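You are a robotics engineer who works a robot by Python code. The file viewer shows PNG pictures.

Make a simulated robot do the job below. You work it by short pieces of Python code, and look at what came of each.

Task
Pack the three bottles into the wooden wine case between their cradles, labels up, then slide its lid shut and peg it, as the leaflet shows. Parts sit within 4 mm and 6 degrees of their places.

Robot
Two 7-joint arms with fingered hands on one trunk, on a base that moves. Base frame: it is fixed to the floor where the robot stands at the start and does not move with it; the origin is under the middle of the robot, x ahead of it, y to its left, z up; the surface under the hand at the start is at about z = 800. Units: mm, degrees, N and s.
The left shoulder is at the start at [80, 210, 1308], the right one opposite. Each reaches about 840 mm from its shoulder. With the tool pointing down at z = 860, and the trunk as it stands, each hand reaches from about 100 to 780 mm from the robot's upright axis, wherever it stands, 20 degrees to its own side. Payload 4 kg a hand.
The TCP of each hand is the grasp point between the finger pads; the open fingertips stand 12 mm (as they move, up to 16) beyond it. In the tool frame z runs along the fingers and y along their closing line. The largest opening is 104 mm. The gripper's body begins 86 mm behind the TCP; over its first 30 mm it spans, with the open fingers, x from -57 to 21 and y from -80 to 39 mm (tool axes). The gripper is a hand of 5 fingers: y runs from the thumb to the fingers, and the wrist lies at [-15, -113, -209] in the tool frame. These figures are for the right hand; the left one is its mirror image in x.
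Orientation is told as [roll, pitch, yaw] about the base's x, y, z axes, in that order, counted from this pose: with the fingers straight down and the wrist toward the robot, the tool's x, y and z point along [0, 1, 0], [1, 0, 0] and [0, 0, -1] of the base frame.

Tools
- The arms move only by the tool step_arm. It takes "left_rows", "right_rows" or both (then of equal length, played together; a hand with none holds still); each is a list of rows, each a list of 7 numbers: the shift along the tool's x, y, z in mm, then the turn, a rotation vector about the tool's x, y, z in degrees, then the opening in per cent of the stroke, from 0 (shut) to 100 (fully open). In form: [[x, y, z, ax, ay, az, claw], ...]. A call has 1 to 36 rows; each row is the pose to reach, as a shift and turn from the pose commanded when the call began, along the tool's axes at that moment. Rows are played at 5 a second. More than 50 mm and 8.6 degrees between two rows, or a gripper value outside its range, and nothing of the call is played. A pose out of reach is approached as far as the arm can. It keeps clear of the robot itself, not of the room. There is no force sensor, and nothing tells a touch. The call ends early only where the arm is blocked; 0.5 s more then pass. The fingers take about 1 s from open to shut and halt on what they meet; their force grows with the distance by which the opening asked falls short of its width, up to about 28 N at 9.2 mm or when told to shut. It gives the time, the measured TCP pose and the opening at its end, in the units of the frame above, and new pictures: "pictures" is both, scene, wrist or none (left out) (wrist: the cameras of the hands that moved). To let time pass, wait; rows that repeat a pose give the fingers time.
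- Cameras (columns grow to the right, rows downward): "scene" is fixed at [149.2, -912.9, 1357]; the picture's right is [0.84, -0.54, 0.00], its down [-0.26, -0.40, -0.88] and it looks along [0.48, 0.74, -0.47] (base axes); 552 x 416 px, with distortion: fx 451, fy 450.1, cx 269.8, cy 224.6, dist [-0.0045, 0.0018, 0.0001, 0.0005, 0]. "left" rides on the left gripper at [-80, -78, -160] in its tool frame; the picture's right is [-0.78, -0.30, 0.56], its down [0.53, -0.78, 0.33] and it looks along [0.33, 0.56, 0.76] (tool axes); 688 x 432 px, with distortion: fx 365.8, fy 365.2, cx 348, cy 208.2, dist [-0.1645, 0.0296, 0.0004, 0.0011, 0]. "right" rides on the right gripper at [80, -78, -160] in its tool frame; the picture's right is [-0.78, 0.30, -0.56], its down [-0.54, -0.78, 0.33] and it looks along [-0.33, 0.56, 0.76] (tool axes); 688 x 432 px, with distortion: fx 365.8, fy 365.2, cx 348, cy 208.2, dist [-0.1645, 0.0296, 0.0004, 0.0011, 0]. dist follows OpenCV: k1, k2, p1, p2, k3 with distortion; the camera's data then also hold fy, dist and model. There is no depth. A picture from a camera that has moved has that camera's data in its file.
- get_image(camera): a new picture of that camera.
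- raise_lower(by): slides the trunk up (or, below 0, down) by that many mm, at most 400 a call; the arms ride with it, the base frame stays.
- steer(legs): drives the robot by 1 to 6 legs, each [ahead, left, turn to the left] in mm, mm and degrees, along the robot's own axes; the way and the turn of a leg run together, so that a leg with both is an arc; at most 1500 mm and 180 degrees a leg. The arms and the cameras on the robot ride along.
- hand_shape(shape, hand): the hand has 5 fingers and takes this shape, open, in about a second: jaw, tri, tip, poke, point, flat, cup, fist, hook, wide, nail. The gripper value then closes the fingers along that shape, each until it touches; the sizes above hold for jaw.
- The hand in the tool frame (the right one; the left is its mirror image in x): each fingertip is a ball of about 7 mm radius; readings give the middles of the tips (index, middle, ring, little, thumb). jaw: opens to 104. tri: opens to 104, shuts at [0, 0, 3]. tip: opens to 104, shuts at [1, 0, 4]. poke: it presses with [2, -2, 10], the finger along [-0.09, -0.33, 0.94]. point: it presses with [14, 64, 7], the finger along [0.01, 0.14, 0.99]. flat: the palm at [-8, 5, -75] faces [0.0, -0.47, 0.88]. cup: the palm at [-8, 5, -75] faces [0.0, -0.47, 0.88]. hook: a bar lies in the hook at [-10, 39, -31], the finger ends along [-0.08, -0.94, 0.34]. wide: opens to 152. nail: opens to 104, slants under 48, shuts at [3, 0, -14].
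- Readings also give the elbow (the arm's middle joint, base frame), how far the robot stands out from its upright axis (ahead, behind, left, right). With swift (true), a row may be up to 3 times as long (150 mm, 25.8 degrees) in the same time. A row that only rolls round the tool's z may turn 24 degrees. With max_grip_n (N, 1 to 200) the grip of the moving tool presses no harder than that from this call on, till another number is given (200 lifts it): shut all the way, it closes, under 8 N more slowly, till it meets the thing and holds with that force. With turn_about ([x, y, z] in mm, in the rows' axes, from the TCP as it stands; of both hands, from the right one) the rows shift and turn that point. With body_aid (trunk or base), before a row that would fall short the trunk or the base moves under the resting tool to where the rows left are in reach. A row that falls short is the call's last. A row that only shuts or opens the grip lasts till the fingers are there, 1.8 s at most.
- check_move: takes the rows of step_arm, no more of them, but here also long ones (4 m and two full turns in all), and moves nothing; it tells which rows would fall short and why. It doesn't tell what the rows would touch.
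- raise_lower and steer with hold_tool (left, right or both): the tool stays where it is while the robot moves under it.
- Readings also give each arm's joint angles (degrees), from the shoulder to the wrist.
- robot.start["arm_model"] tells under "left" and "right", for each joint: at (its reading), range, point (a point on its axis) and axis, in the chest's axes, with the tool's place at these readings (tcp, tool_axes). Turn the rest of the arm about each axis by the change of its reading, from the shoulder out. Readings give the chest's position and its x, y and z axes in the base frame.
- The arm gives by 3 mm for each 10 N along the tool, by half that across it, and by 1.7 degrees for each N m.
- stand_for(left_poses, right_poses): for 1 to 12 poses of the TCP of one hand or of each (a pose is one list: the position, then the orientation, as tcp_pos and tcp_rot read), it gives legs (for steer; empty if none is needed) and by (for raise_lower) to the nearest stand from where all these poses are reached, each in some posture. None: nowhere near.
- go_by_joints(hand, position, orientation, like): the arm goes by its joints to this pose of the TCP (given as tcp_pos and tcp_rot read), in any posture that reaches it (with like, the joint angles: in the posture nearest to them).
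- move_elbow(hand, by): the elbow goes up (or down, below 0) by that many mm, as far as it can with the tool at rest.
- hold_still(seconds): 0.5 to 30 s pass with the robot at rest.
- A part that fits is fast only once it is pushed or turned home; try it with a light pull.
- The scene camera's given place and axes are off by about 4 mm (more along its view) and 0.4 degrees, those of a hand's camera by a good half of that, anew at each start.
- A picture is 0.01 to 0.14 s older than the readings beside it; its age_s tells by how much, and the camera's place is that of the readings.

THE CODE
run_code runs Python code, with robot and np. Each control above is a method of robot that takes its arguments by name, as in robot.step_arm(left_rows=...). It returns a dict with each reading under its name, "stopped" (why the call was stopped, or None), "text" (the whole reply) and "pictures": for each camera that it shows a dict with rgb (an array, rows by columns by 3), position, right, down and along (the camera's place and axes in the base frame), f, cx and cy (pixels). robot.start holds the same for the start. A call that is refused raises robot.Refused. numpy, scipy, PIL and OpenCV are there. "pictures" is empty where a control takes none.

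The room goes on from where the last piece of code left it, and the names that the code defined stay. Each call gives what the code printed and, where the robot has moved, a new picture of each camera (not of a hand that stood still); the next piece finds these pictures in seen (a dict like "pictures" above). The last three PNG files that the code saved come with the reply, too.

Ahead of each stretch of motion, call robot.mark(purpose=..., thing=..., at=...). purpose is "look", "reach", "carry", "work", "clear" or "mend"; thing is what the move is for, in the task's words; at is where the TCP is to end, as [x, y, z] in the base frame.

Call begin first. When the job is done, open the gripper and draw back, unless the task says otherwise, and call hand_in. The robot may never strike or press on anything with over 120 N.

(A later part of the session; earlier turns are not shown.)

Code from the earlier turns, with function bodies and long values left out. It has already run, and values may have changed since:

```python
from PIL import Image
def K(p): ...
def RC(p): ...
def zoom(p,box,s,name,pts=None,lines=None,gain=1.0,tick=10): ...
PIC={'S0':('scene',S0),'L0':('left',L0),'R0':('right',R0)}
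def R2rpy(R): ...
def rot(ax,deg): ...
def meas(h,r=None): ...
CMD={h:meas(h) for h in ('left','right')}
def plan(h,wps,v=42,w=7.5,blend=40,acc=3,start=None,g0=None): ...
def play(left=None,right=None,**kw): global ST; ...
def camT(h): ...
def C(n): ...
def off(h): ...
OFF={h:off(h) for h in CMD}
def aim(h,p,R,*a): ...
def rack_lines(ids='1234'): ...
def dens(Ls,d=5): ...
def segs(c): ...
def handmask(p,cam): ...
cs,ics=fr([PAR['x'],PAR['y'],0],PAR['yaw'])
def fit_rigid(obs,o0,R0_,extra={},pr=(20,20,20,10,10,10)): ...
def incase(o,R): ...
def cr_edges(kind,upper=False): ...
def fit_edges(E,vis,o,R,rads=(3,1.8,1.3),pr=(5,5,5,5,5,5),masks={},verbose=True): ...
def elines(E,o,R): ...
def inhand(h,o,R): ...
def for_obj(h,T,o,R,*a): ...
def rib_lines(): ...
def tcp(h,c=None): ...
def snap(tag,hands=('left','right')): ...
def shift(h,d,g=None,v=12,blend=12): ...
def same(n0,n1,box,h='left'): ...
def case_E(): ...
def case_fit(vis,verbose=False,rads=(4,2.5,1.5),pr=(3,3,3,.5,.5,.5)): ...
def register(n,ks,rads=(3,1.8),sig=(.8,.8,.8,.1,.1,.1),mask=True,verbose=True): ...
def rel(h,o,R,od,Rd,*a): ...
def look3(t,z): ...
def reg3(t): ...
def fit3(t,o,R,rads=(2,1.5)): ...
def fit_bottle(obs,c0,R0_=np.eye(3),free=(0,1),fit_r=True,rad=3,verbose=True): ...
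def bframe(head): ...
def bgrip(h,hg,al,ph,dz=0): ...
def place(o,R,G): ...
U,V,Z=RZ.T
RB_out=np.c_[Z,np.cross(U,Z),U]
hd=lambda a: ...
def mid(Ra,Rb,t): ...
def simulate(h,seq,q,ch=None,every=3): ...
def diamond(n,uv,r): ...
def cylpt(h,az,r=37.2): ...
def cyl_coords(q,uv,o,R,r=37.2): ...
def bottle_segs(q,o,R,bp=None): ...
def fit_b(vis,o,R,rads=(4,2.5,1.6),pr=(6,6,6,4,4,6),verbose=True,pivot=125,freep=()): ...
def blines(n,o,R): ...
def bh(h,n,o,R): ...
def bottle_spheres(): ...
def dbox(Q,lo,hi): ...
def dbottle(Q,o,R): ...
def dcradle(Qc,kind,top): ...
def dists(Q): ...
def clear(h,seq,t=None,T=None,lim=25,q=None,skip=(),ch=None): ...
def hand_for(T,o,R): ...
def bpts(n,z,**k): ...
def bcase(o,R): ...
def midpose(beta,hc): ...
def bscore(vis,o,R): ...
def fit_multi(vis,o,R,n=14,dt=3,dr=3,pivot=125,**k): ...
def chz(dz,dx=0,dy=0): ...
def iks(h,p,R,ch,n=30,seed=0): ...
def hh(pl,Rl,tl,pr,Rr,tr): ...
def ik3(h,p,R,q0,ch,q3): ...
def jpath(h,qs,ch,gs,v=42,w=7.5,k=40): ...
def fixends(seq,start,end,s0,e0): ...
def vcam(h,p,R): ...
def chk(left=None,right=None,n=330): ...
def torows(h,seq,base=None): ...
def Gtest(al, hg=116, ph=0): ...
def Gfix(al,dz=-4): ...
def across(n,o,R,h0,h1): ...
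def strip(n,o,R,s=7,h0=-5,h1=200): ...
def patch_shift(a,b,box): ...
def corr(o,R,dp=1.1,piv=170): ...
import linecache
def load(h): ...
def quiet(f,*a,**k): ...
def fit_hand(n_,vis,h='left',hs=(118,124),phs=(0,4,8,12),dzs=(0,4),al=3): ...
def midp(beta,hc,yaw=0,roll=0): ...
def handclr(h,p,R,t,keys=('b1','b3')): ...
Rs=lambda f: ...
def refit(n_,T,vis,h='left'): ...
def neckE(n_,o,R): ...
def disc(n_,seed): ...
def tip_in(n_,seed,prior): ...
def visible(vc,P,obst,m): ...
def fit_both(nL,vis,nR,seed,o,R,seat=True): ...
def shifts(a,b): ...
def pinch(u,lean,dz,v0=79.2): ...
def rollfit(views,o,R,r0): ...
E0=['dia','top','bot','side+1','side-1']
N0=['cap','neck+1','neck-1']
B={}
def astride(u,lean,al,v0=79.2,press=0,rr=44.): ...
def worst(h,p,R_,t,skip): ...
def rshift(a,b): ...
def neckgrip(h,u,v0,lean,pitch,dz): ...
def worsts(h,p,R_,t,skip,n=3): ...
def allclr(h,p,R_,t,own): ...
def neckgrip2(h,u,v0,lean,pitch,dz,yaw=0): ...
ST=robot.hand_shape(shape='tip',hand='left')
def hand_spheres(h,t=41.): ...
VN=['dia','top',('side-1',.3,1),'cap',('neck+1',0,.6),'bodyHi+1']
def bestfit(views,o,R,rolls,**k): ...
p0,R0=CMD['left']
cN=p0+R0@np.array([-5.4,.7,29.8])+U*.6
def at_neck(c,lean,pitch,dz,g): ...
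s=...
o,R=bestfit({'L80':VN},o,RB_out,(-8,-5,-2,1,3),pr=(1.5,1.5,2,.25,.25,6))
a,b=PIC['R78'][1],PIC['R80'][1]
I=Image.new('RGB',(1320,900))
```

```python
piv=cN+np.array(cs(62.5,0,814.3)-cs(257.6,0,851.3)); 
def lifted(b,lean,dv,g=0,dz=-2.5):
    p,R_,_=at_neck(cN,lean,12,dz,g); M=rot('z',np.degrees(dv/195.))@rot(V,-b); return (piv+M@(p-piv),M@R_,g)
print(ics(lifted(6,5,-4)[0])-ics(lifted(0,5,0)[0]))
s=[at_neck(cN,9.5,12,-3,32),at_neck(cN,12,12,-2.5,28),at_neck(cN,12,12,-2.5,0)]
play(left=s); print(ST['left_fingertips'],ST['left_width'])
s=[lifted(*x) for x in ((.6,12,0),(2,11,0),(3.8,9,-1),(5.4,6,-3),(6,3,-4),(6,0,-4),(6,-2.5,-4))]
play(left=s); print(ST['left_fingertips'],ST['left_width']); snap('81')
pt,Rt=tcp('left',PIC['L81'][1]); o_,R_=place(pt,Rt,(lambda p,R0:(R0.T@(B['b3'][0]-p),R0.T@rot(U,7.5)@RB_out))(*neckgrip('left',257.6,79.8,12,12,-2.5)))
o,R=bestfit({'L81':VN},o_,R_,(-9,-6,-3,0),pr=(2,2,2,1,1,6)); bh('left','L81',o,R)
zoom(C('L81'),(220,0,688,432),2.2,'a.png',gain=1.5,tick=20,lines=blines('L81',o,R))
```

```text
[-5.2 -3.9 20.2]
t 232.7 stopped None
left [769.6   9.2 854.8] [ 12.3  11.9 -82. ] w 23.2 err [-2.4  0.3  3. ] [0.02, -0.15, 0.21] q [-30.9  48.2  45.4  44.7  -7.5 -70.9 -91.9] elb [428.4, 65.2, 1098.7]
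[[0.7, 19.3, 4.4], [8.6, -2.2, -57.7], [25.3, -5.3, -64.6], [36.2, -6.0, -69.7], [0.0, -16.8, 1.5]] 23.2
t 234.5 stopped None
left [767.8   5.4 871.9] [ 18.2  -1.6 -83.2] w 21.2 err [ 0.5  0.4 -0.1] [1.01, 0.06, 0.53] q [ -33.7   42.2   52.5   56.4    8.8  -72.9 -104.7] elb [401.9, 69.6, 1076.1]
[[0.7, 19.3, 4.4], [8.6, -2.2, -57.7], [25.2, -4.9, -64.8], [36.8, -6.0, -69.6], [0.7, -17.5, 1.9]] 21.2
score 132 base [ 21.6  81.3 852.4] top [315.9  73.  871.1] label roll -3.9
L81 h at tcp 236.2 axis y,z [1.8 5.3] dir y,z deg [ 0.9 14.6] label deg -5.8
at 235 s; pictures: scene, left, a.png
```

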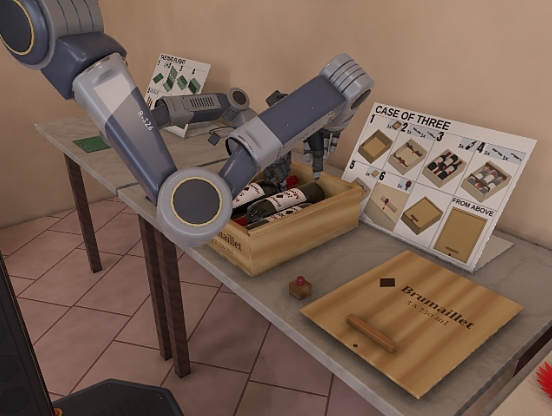

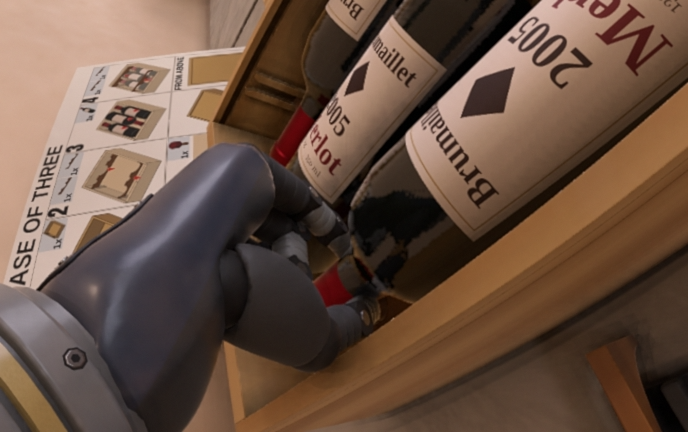

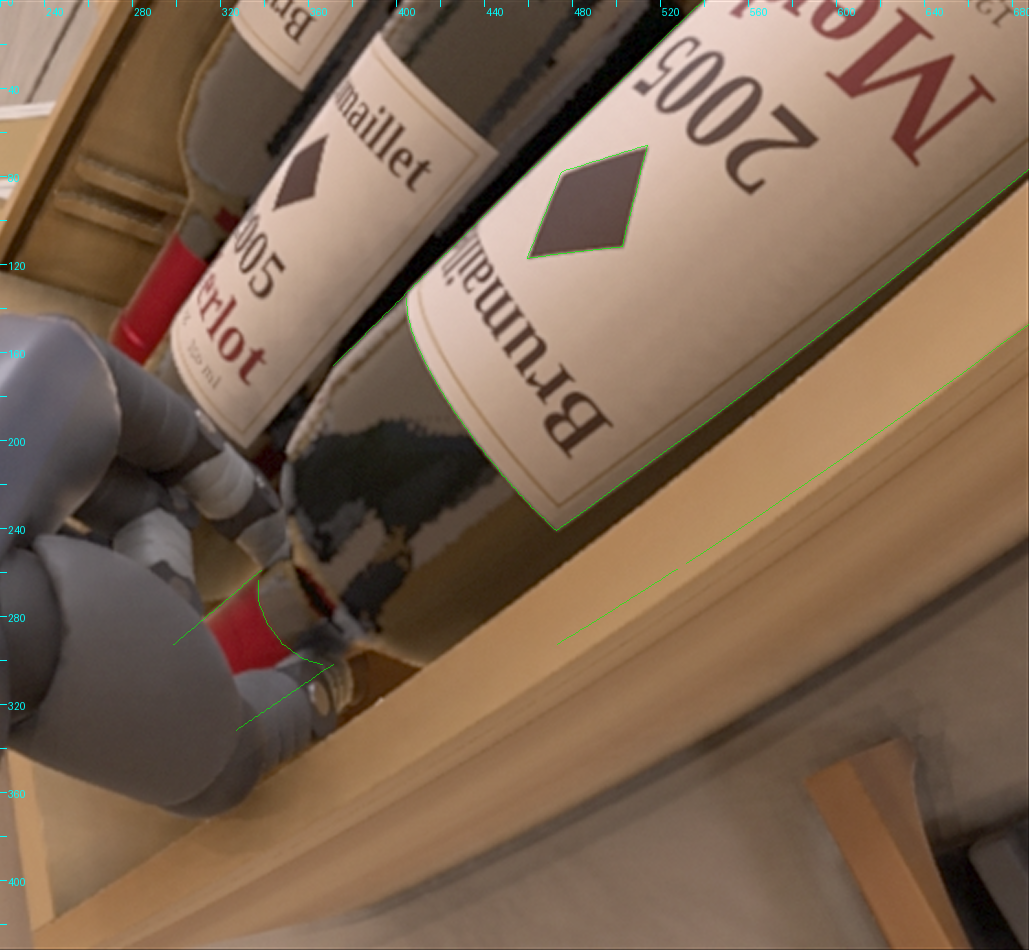

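```python
s=[lifted(*x) for x in ((5.7,-1.5,-3.5),(4.6,1.5,-2),(3,4,-.8),(1.6,5.3,-.5),(.8,5.5,-.5))]
play(left=s); print(ST['left_fingertips'],ST['left_width']); snap('82')
o,R=bestfit({'L82':VN},B['b3'][0],RB_out,(-11,-9,-7,-5),pr=(1.5,1.5,2,.25,.25,6)); bh('left','L82',o,R)
def rshift(a,b):
    a,b=PIC[a][1],PIC[b][1]; f=lambda box:np.round(patch_shift(a,b,box).copy(),2).tolist()
    print('b1',f((175,220,270,272)),'b2',f((235,155,300,198)),'b3',f((165,90,240,130)),'case',f((55,270,150,320)),f((55,100,80,200)),'crF',f((118,190,140,210)),'b2 cap',f((82,158,150,193)),'b1 cap',f((310,230,340,258)),'floor',f((0,0,40,120)))
rshift('R77','R82')
```

```text
t 236.0 stopped None
left [769.1   7.7 856.2] [ 12.6   5.5 -82.7] w 21.5 err [-2.4 -0.9  1.6] [0.06, 0.35, -0.34] q [-30.   46.7  48.4  46.7  -0.6 -71.8 -97.9] elb [425.9, 72.5, 1093.6]
[[0.5, 18.9, 3.8], [7.7, -2.1, -59.1], [25.5, -5.4, -66.1], [36.8, -6.0, -69.6], [0.0, -16.7, 1.6]] 21.5
score 131 base [ 21.4  79.8 853.4] top [316.4  77.5 848.7] label roll -6.7
L82 h at tcp 237.4 axis y,z [1.3 5. ] dir y,z deg [ 0.2 13.6] label deg -1.3
b1 [0.45, 0.79] b2 [0.31, 0.99] b3 [-2.52, -1.07] case [0.47, -0.06] [0.59, 0.02] crF [0.42, -0.91] b2 cap [0.31, -0.04] b1 cap [0.1, 0.2] floor [0.21, 0.04]
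at 236 s; pictures: scene, left
```

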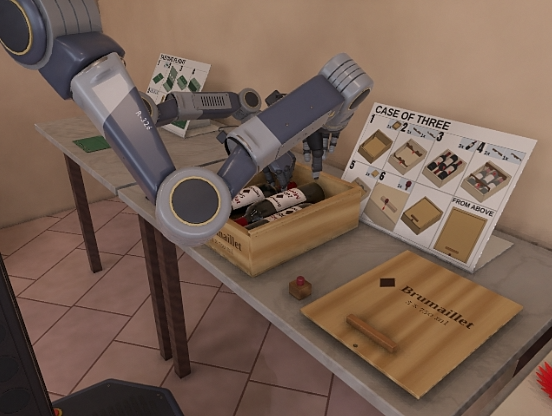

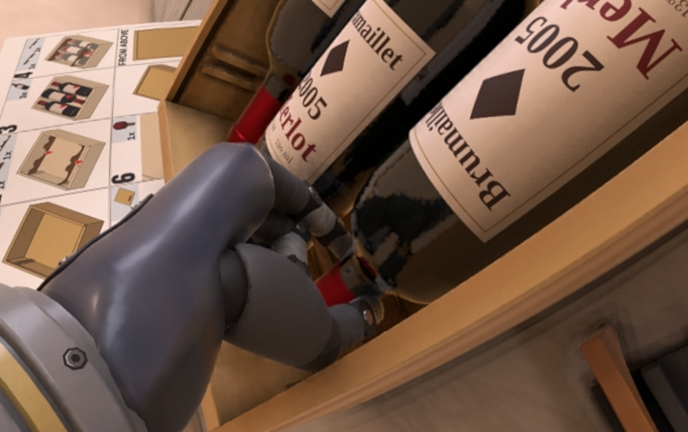

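```python
import inspect, time
for cam in ('scene','left','right'):
    r_=robot.get_image(camera=cam); im=r_['pictures'][cam]['rgb']; Image.fromarray(im).resize((im.shape[1]*2,im.shape[0]*2),Image.LANCZOS).save('/tmp/now_%s.png'%cam)
print(r_['text'])
```

```text
taken
at 236 s; pictures: now_scene.png, now_left.png, now_right.png
```

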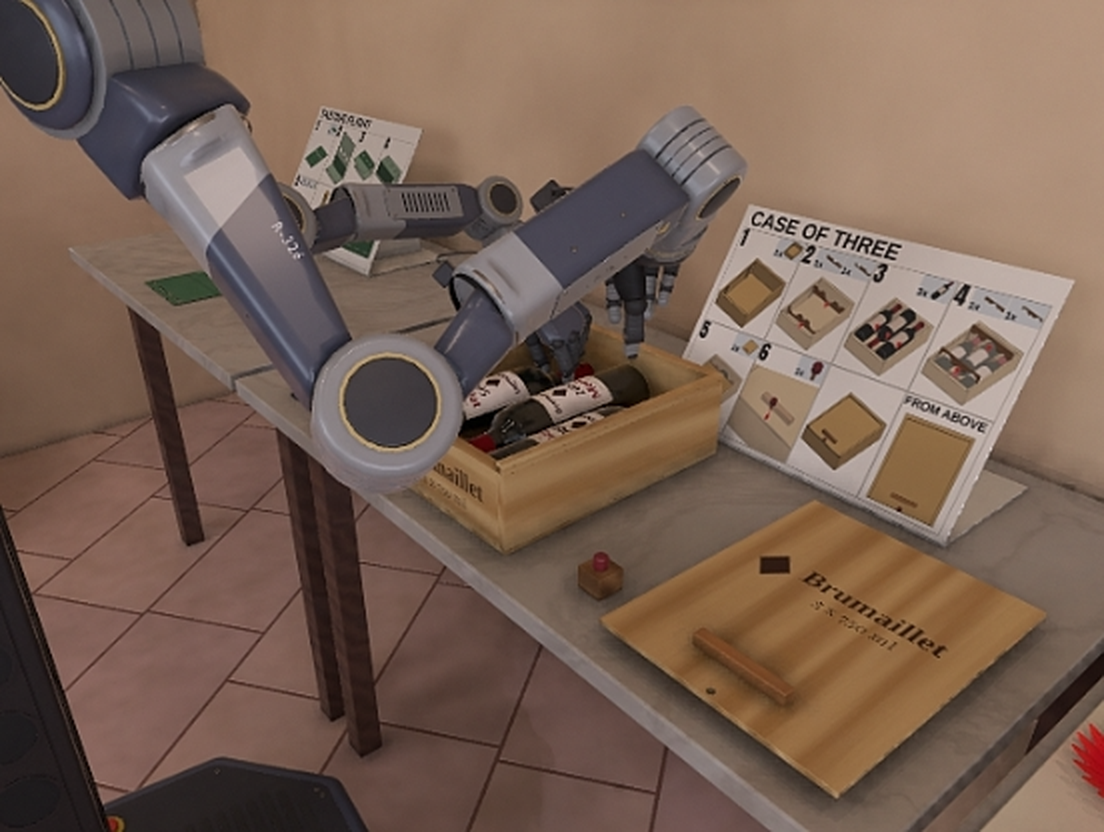

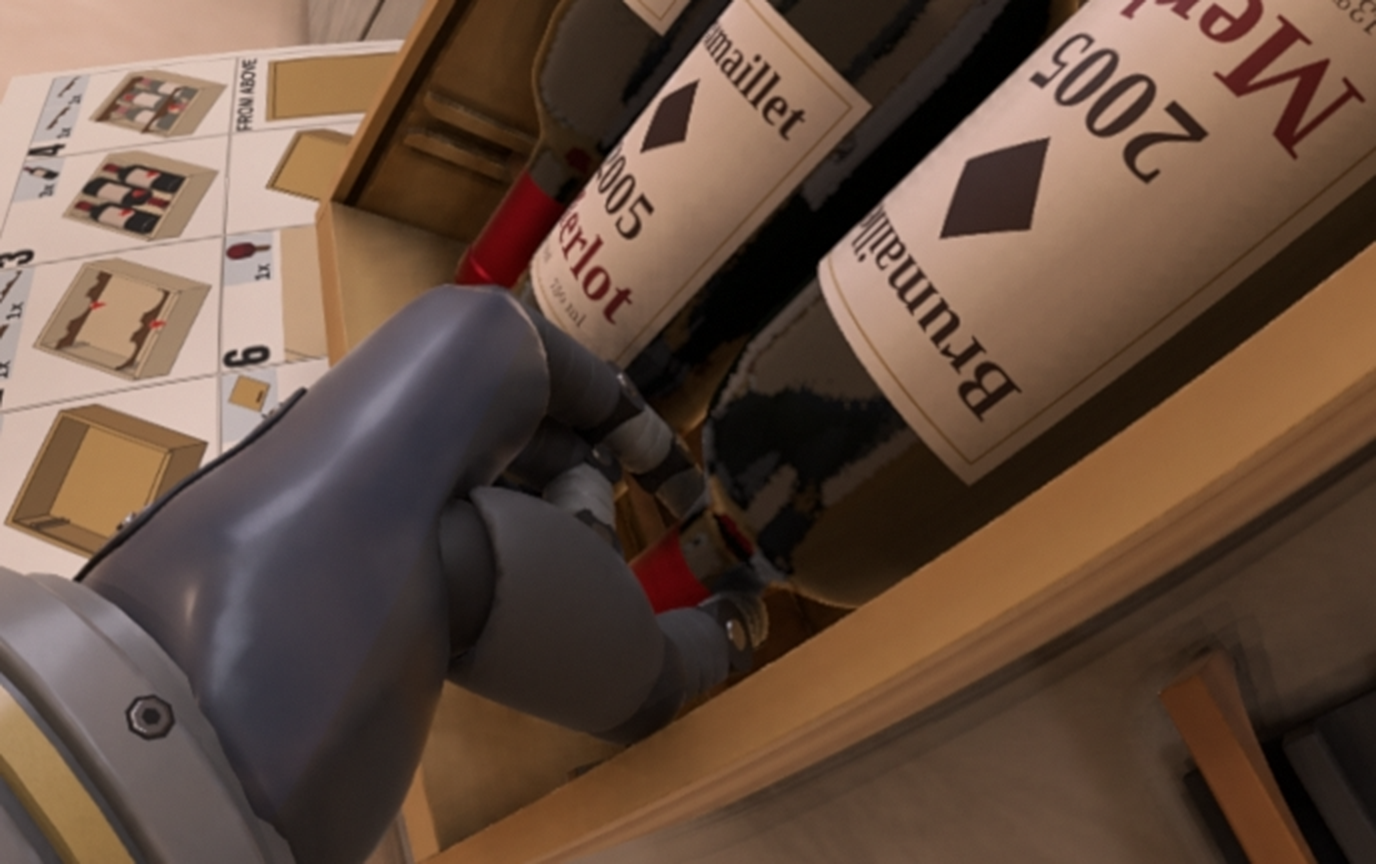

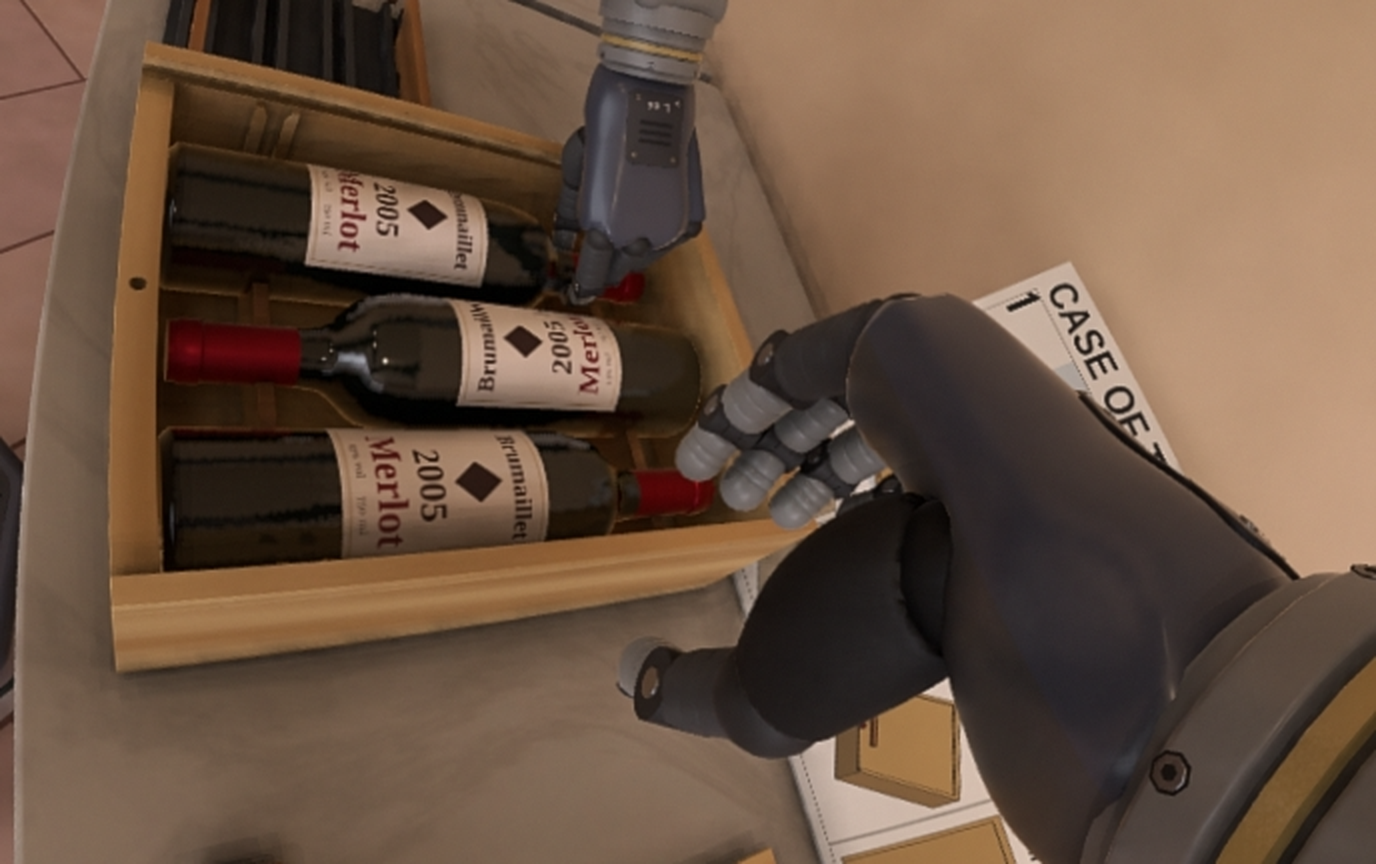

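```python
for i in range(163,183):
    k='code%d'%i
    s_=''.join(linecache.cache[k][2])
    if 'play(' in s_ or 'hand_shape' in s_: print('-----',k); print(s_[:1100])
for a,b in zip(range(73,82),range(74,83)):
    print(a,b,end=' '); rshift('R%d'%a,'R%d'%b)
```

```text
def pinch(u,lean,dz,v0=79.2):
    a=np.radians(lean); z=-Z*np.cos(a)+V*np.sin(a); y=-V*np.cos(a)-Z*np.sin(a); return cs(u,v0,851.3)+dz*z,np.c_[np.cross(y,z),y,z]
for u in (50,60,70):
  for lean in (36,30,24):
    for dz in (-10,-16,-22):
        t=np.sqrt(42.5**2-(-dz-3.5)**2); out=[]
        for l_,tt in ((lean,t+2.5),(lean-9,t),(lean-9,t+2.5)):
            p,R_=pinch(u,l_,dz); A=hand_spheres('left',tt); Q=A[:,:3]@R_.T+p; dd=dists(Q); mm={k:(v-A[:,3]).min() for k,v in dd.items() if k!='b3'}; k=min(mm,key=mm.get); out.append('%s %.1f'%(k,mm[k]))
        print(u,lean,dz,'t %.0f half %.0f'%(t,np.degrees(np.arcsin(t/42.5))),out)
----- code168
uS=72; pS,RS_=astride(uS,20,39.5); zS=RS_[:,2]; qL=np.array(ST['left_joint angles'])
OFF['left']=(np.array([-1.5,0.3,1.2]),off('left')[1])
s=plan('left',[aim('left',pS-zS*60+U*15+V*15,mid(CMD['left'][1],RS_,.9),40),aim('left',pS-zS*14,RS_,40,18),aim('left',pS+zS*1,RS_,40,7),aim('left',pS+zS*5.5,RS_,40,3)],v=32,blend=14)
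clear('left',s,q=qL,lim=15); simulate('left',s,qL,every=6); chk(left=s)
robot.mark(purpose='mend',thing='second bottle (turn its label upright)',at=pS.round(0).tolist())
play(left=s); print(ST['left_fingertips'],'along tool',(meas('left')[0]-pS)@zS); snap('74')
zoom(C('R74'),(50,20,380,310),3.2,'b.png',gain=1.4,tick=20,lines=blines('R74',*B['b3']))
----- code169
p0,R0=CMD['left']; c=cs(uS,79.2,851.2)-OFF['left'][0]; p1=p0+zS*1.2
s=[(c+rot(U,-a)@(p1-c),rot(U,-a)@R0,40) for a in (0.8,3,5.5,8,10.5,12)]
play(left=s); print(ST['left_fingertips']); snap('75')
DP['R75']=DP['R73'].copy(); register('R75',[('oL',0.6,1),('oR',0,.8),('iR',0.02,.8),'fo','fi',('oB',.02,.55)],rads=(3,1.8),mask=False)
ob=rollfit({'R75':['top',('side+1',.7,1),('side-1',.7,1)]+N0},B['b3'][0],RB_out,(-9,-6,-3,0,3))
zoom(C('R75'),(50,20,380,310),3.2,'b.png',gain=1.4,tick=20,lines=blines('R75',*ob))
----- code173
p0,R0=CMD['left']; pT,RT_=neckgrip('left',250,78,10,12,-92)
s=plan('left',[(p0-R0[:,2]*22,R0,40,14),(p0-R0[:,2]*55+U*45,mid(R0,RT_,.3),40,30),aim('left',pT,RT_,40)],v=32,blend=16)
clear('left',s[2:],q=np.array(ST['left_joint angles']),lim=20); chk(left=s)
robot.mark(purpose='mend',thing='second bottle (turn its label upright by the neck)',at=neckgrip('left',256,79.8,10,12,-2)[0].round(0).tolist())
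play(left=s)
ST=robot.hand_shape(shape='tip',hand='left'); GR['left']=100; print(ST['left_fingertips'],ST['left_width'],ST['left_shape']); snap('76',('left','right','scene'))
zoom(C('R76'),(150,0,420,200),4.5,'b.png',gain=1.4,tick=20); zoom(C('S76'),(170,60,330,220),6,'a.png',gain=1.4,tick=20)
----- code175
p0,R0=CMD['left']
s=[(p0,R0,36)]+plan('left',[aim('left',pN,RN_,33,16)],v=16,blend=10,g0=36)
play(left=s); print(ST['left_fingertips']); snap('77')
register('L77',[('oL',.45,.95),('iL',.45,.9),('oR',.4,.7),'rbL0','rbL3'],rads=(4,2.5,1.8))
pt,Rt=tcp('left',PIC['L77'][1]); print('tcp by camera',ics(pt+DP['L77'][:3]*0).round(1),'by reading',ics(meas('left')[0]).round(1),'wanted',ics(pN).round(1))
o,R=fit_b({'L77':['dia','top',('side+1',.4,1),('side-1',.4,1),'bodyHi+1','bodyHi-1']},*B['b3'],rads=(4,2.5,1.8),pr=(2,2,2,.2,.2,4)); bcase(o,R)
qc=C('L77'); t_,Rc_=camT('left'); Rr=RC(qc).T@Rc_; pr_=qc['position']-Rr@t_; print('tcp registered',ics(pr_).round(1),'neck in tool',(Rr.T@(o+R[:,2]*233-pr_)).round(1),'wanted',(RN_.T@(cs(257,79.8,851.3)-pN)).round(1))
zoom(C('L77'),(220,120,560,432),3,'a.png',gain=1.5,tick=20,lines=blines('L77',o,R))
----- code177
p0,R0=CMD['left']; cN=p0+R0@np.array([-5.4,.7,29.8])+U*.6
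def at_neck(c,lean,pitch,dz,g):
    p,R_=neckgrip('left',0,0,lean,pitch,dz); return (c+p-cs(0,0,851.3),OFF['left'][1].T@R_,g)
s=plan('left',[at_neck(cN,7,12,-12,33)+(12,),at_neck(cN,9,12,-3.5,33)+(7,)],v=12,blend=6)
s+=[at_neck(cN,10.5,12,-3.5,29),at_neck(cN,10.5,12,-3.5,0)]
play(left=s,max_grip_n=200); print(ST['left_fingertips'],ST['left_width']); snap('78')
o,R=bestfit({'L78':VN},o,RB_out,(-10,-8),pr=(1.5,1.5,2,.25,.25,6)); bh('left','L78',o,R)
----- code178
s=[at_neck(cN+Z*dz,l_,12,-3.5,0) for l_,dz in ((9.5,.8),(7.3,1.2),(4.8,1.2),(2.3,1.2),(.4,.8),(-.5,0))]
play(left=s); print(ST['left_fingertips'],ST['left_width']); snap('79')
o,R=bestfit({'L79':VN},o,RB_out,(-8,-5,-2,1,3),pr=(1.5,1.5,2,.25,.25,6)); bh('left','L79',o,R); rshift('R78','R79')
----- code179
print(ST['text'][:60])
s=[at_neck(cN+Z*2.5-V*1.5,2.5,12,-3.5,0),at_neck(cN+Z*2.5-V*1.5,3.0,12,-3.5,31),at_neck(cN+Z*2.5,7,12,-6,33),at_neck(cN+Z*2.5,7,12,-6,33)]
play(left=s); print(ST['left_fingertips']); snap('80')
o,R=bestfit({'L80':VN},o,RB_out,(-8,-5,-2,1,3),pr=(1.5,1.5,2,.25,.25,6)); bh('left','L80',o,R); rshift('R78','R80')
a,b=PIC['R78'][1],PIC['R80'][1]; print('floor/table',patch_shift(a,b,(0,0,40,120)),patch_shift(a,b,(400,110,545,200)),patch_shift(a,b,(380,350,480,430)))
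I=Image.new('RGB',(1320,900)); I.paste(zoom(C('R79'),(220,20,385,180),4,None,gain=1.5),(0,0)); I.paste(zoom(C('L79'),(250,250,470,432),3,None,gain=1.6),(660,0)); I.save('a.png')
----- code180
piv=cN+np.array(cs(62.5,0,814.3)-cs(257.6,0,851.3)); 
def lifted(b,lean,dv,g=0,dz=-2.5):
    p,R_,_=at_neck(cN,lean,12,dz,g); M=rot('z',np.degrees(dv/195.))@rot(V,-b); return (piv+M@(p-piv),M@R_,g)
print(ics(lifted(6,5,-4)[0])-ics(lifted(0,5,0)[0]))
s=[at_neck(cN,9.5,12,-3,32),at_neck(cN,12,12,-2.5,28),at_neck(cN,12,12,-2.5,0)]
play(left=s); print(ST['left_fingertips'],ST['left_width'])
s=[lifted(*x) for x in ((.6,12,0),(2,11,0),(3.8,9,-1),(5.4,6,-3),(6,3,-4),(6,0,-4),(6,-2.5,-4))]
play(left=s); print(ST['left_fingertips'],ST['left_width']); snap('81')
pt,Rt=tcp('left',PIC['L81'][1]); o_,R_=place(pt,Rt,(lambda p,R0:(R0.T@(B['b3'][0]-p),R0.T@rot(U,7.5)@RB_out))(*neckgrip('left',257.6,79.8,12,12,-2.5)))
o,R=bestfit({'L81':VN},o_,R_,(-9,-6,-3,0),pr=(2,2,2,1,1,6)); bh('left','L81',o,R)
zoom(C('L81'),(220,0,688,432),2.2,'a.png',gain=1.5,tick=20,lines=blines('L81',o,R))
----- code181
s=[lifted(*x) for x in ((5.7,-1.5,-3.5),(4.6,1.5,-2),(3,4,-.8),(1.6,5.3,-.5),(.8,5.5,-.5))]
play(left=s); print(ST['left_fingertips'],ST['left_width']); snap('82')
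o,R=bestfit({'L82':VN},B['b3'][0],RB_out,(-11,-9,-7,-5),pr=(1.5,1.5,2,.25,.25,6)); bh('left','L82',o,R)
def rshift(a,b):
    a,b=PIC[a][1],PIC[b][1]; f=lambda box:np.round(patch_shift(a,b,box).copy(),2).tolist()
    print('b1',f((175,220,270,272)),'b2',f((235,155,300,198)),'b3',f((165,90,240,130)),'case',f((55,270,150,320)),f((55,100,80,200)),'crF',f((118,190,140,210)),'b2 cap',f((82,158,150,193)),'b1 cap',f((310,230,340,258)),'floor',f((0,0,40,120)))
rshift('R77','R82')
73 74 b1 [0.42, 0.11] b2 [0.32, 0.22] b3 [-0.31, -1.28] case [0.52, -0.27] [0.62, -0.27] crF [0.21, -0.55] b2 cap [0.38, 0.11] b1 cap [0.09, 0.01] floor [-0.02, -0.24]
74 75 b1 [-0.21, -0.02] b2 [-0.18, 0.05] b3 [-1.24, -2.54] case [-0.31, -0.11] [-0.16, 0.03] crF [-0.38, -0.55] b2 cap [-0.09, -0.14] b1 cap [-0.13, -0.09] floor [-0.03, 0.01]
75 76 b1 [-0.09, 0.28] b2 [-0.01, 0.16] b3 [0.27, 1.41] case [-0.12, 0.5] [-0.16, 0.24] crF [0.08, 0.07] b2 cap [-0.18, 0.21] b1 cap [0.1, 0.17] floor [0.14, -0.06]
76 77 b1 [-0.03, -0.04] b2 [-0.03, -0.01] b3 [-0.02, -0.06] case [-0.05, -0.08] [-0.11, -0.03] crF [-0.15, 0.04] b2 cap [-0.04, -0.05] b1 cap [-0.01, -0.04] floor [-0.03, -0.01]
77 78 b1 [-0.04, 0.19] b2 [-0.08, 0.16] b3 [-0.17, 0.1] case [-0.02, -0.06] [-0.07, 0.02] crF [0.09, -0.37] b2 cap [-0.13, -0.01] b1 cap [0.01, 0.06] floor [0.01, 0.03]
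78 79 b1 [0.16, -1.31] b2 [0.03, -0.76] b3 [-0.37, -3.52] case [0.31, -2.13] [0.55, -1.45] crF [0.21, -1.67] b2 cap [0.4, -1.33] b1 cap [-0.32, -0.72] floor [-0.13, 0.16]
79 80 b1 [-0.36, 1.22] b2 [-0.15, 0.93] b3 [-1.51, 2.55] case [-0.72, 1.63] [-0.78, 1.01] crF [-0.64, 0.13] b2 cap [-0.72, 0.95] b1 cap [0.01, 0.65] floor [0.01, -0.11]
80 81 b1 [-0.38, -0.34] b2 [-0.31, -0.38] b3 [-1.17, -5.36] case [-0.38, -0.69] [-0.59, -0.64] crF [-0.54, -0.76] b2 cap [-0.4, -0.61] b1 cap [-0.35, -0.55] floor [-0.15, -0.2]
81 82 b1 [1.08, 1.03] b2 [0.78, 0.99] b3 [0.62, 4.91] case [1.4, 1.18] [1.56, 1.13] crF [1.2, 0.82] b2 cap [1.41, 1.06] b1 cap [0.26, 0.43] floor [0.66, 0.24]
at 236 s; pictures: none, as the robot has not moved
```

```python
print(VN,E0,N0)
snap('83',('left','right','scene'))
rshift('R73','R83')
I=Image.new('RGB',(1320,1000)); 
I.paste(zoom(C('R73'),(70,60,335,160),5,None,gain=1.3),(0,0)); I.paste(zoom(C('R83'),(70,60,335,160),5,None,gain=1.3),(0,500)); I.save('a.png')
for k in B: bcase(*B[k])
```

```text
['dia', 'top', ('side-1', 0.3, 1), 'cap', ('neck+1', 0, 0.6), 'bodyHi+1'] ['dia', 'top', 'bot', 'side+1', 'side-1'] ['cap', 'neck+1', 'neck-1']
b1 [0.55, 1.14] b2 [0.46, 1.38] b3 [-2.41, -1.1] case [0.48, 0.09] [0.56, 0.03] crF [0.27, -0.62] b2 cap [0.43, -0.06] b1 cap [0.15, 0.34] floor [0.19, -0.28]
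base [ 21.9 -80.7 851.6] top [316.9 -81.4 850.4] label roll -3.5
base [317.   -0.5 851.2] top [ 22.   -1.5 850.5] label roll -2.9
base [ 24.1  78.8 851.2] top [319.1  79.9 850.5] label roll -9.5
at 236 s; pictures: a.png
```

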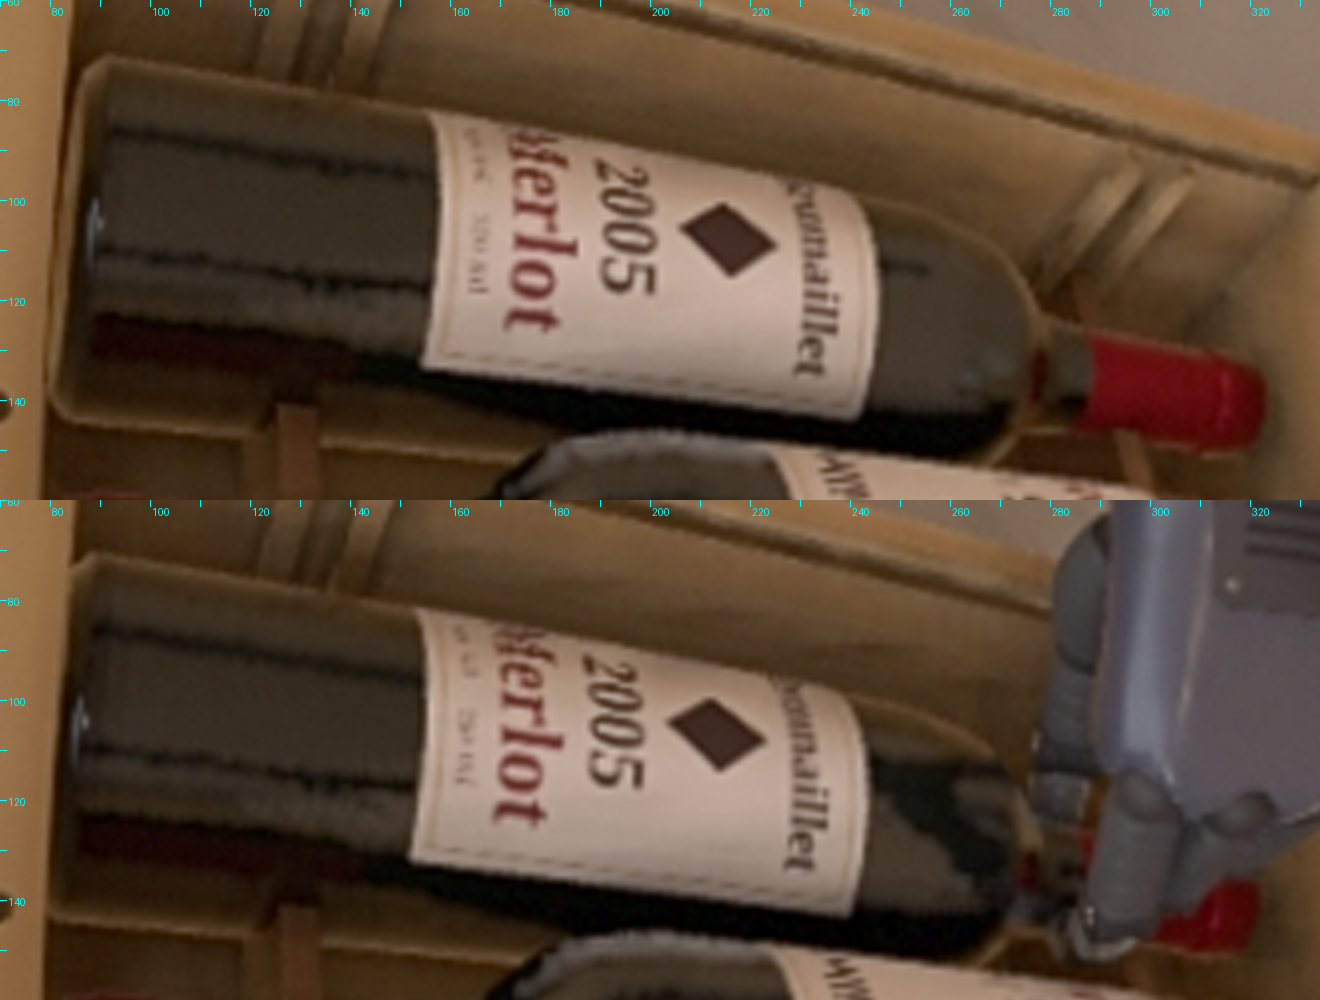

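```python
print(ST['left_fingertips'],ST['left_width'])
print(ST['text'][:1800])
register('L83',[('oL',.45,.95),('iL',.45,.9),('oR',.4,.7)],rads=(4,2.5,1.8))
o,R=bestfit({'L83':VN},B['b3'][0]-U*2.5,RB_out,(-9,-7,-5),pr=(1.5,1.5,2,.25,.25,6)); bh('left','L83',o,R)
qc=C('L83'); t_,Rc_=camT('left'); Rr=RC(qc).T@Rc_; pr_=qc['position']-Rr@t_
print('tcp',ics(pr_).round(1),'neck in tool',(Rr.T@(o+R[:,2]*236-pr_)).round(1))
F=np.array(ST['left_fingertips'],float); print(ics(pr_+F@Rr.T).round(1))
zoom(C('L83'),(280,190,440,340),7,'a.png',gain=1.8,pts=pr_+F@Rr.T,lines=blines('L83',o,R))
zoom(C('R83'),(255,90,345,170),11,'b.png',gain=1.8,pts=pr_+F@Rr.T)
```

```text
[[0.5, 18.9, 3.8], [7.7, -2.1, -59.1], [25.5, -5.4, -66.1], [36.8, -6.0, -69.6], [0.0, -16.7, 1.6]] 21.5
time: 236.0
left_tcp_pos: [769.1, 7.7, 856.2]
left_tcp_rot: [12.6, 5.5, -82.7]
left_width: 21.5
left_shape: tip
left_fingertips: [[0.5, 18.9, 3.8], [7.7, -2.1, -59.1], [25.5, -5.4, -66.1], [36.8, -6.0, -69.6], [0.0, -16.7, 1.6]]
left_joint angles: [-30.0, 46.7, 48.4, 46.7, -0.6, -71.8, -97.9]
left_elbow: [425.9, 72.5, 1093.6]
right_tcp_pos: [676.8, -253.0, 1030.6]
right_tcp_rot: [-0.1, -10.0, 61.9]
right_width: 46.1
right_shape: jaw
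right_fingertips: [[5.5, 29.5, 3.9], [-10.7, 29.9, 3.7], [-27.9, 31.3, 0.3], [-41.9, 33.8, -11.8], [-0.1, -31.8, 3.0]]
right_joint angles: [58.9, 47.2, -56.2, 86.3, 79.5, -83.4, -53.0]
right_elbow: [345.0, -420.8, 1096.6]
left joints allow a turn about the tool's z of: [40.0, -80.0]
trunk travel left (down, up): [-683.0, 157.0]
robot x, y, heading: [169.6, -20.3, -0.1]
stands out: [644.0, 270.0, 297.0, 466.0]
chest position: [173.6, -22.1, 1307.3]
chest axes: [[1.0, -0.0032, -0.0023], [0.0032, 1.0, 0.0011], [0.0023, -0.0011, 1.0]]
L83 [-1.27, -0.06, -2.17, 0.05, 0.02, 0.06] [('oL', 17, -0.2), ('iL', 23, 0.1)]
score 131 base [ 21.2  80.2 855.9] top [316.2  78.3 851.1] label roll -6.6
L83 h at tcp 237.1 axis y,z [0.4 2.6] dir y,z deg [ 0.2 13.6] label deg -1.3
tcp [258.5  77.5 855.4] neck in tool [-2.1 -0.9  3.1]
[[259.7  59.  850.1]
 [253.   74.1 914.7]
 [268.8  76.3 925.7]
 [279.1  76.3 931.6]
 [259.   94.2 855.4]]
at 236 s; pictures: a.png, b.png
```

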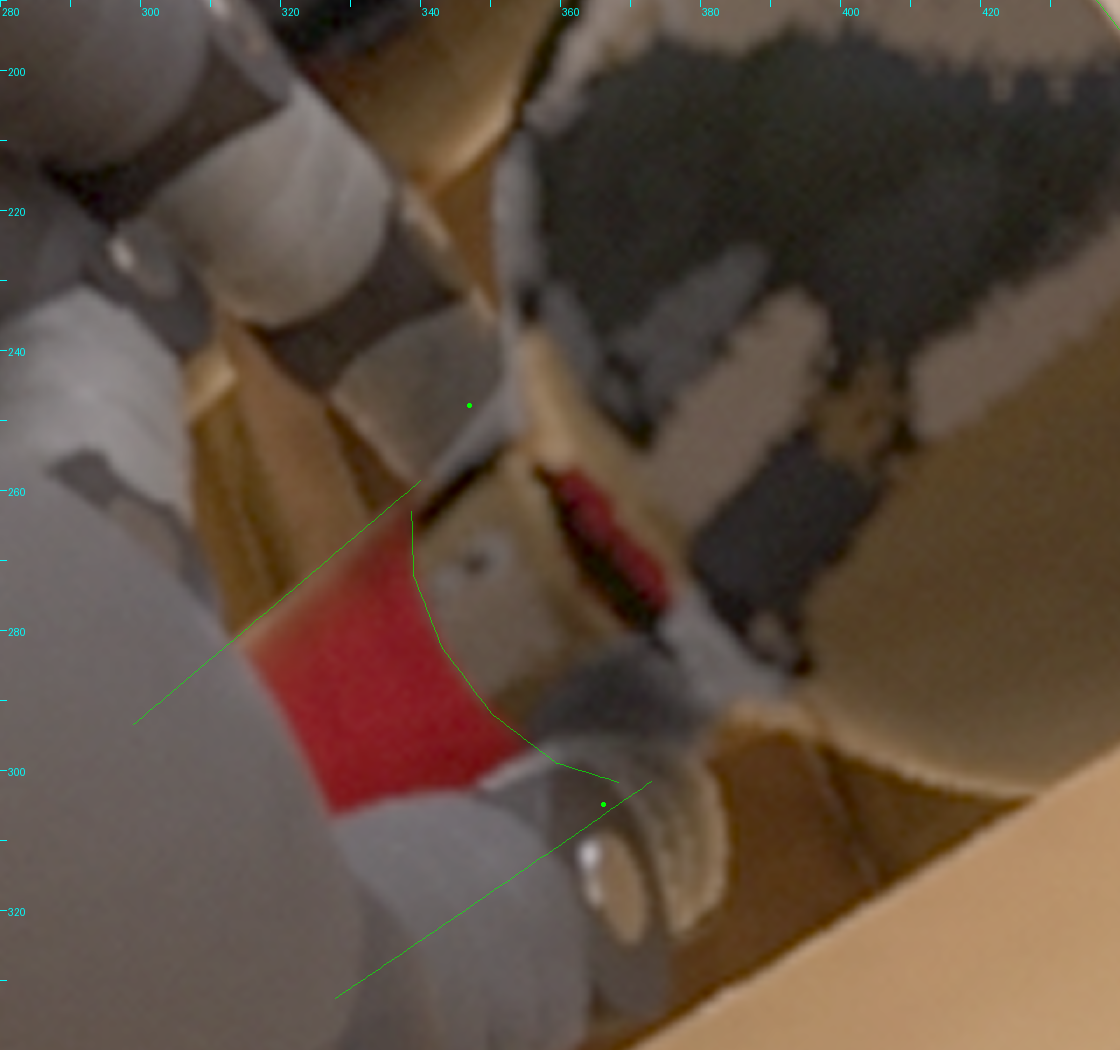

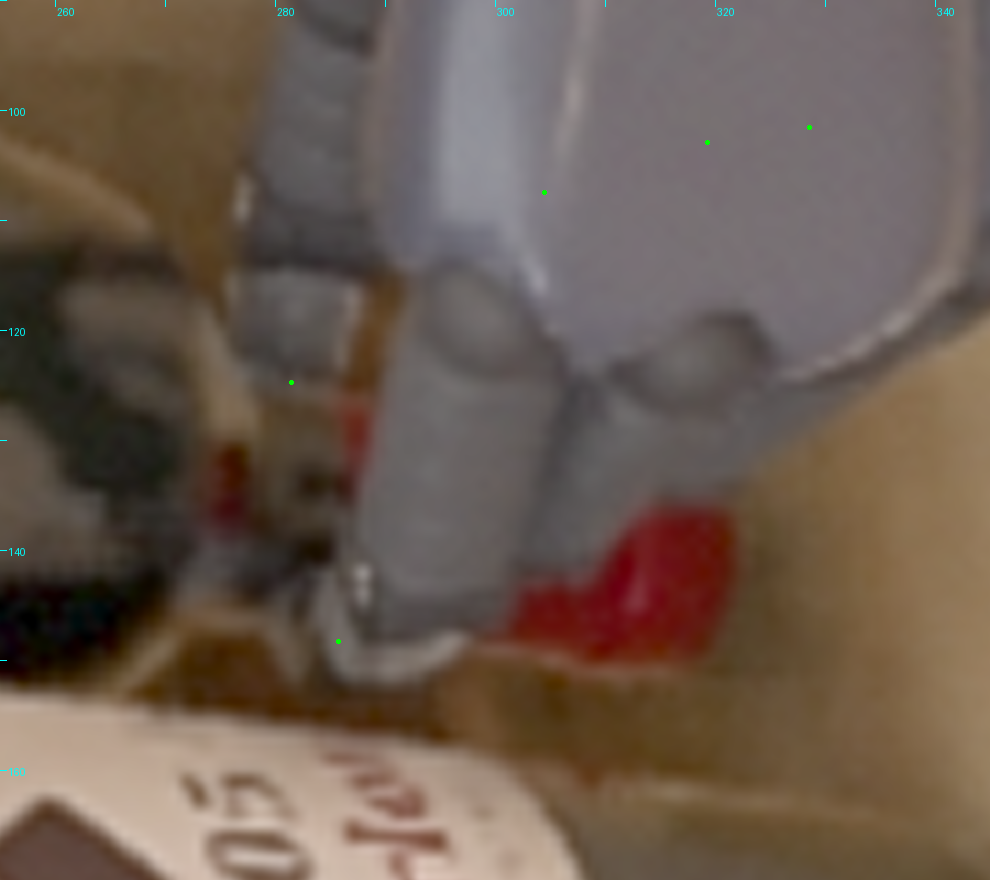

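```python
cNow=CMD['left'][0]-(at_neck(np.zeros(3),5.5,12,-2.5,0)[0]); print(ics(cNow)-ics(cN))
s=[at_neck(cNow+U*du+Z*dz,l_,12,-2.5,0) for du,dz,l_ in ((1.2,.6,5.2),(3.4,.8,4.6),(4.6,.3,4.3))]
robot.mark(purpose='mend',thing='second bottle (turn its label upright by the neck)',at=s[-1][0].round(0).tolist())
play(left=s); print(ST['left_fingertips'],ST['left_width']); snap('84')
def b3state(n,u0,rolls=(-9,-7,-5,-3,-1,1)):
    o,R=bestfit({n:VN},cs(u0,79.3,851.3),RB_out,rolls,pr=(1.5,1.5,2,.25,.25,6)); bh('left',n,o,R); return o,R
o,R=b3state('L84',24); rshift('R83','R84')
```

```text
[-0.6 -0.5  2.7]
t 236.8 stopped None
left [770.    7.2 855.3] [ 11.7   4.4 -82.8] w 21.6 err [-6.  -2.1  0.4] [0.14, 0.46, -0.51] q [-28.6  47.7  48.5  44.6  -0.3 -72.  -98.1] elb [430.8, 72.4, 1096.4]
[[0.2, 17.9, 4.2], [7.7, -2.1, -59.1], [25.5, -5.4, -66.1], [36.8, -6.0, -69.6], [-1.3, -18.7, 1.7]] 21.6
score 130 base [ 23.5  80.3 854.9] top [318.4  77.4 849.7] label roll -6.2
L84 h at tcp 238.2 axis y,z [1.  5.3] dir y,z deg [ 0.3 12.7] label deg -1.8
b1 [0.34, -0.08] b2 [0.26, 0.07] b3 [0.6, 0.04] case [0.59, -0.24] [0.64, -0.0] crF [0.58, -0.05] b2 cap [0.49, 0.01] b1 cap [0.04, -0.0] floor [0.07, 0.05]
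at 237 s; pictures: scene
```

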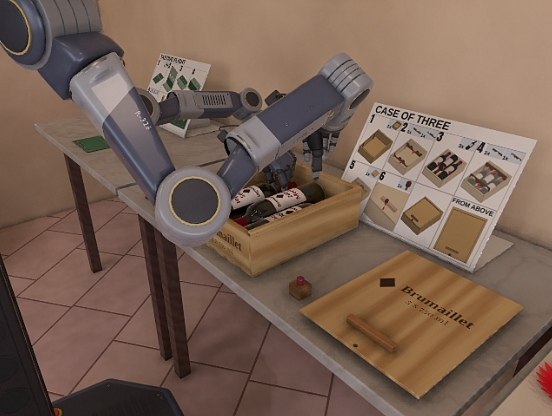

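```python
snap('85')
for n in ('L82','L83','L84','L85'):
    p_,R_=tcp('left',PIC[n][1]); print(n,ics(p_).round(1),np.round(R2rpy(R_),1))
print('cmd',ics(CMD['left'][0]).round(1),np.round(R2rpy(CMD['left'][1]),1),OFF['left'][0])
rshift('R84','R85')
print(allclr('left',*meas('left'),18,'b3'))
Image.fromarray(PIC['L85'][1]['rgb']).resize((1376,864),Image.LANCZOS).save('a.png')
zoom(C('R85'),(235,0,375,170),6,'b.png',gain=1.6)
```

```text
L82 [257.7  78.8 854.6] [ 12.7   5.4 -82.8]
L83 [257.7  78.8 854.6] [ 12.7   5.4 -82.8]
L84 [260.6  78.5 855.9] [ 11.7   4.4 -82.9]
L85 [260.6  78.5 855.9] [ 11.7   4.4 -82.9]
cmd [265.3  79.  854.9] [ 12.1   4.2 -82.3] [-2.6 -0.9  1.6]
b1 [-0.0, 0.0] b2 [0.0, -0.0] b3 [-0.0, -0.0] case [0.01, -0.01] [-0.01, -0.03] crF [-0.0, 0.01] b2 cap [-0.02, 0.01] b1 cap [0.03, 0.02] floor [0.02, -0.01]
b3 1.8 crB 2.6
at 237 s; pictures: a.png, b.png
```

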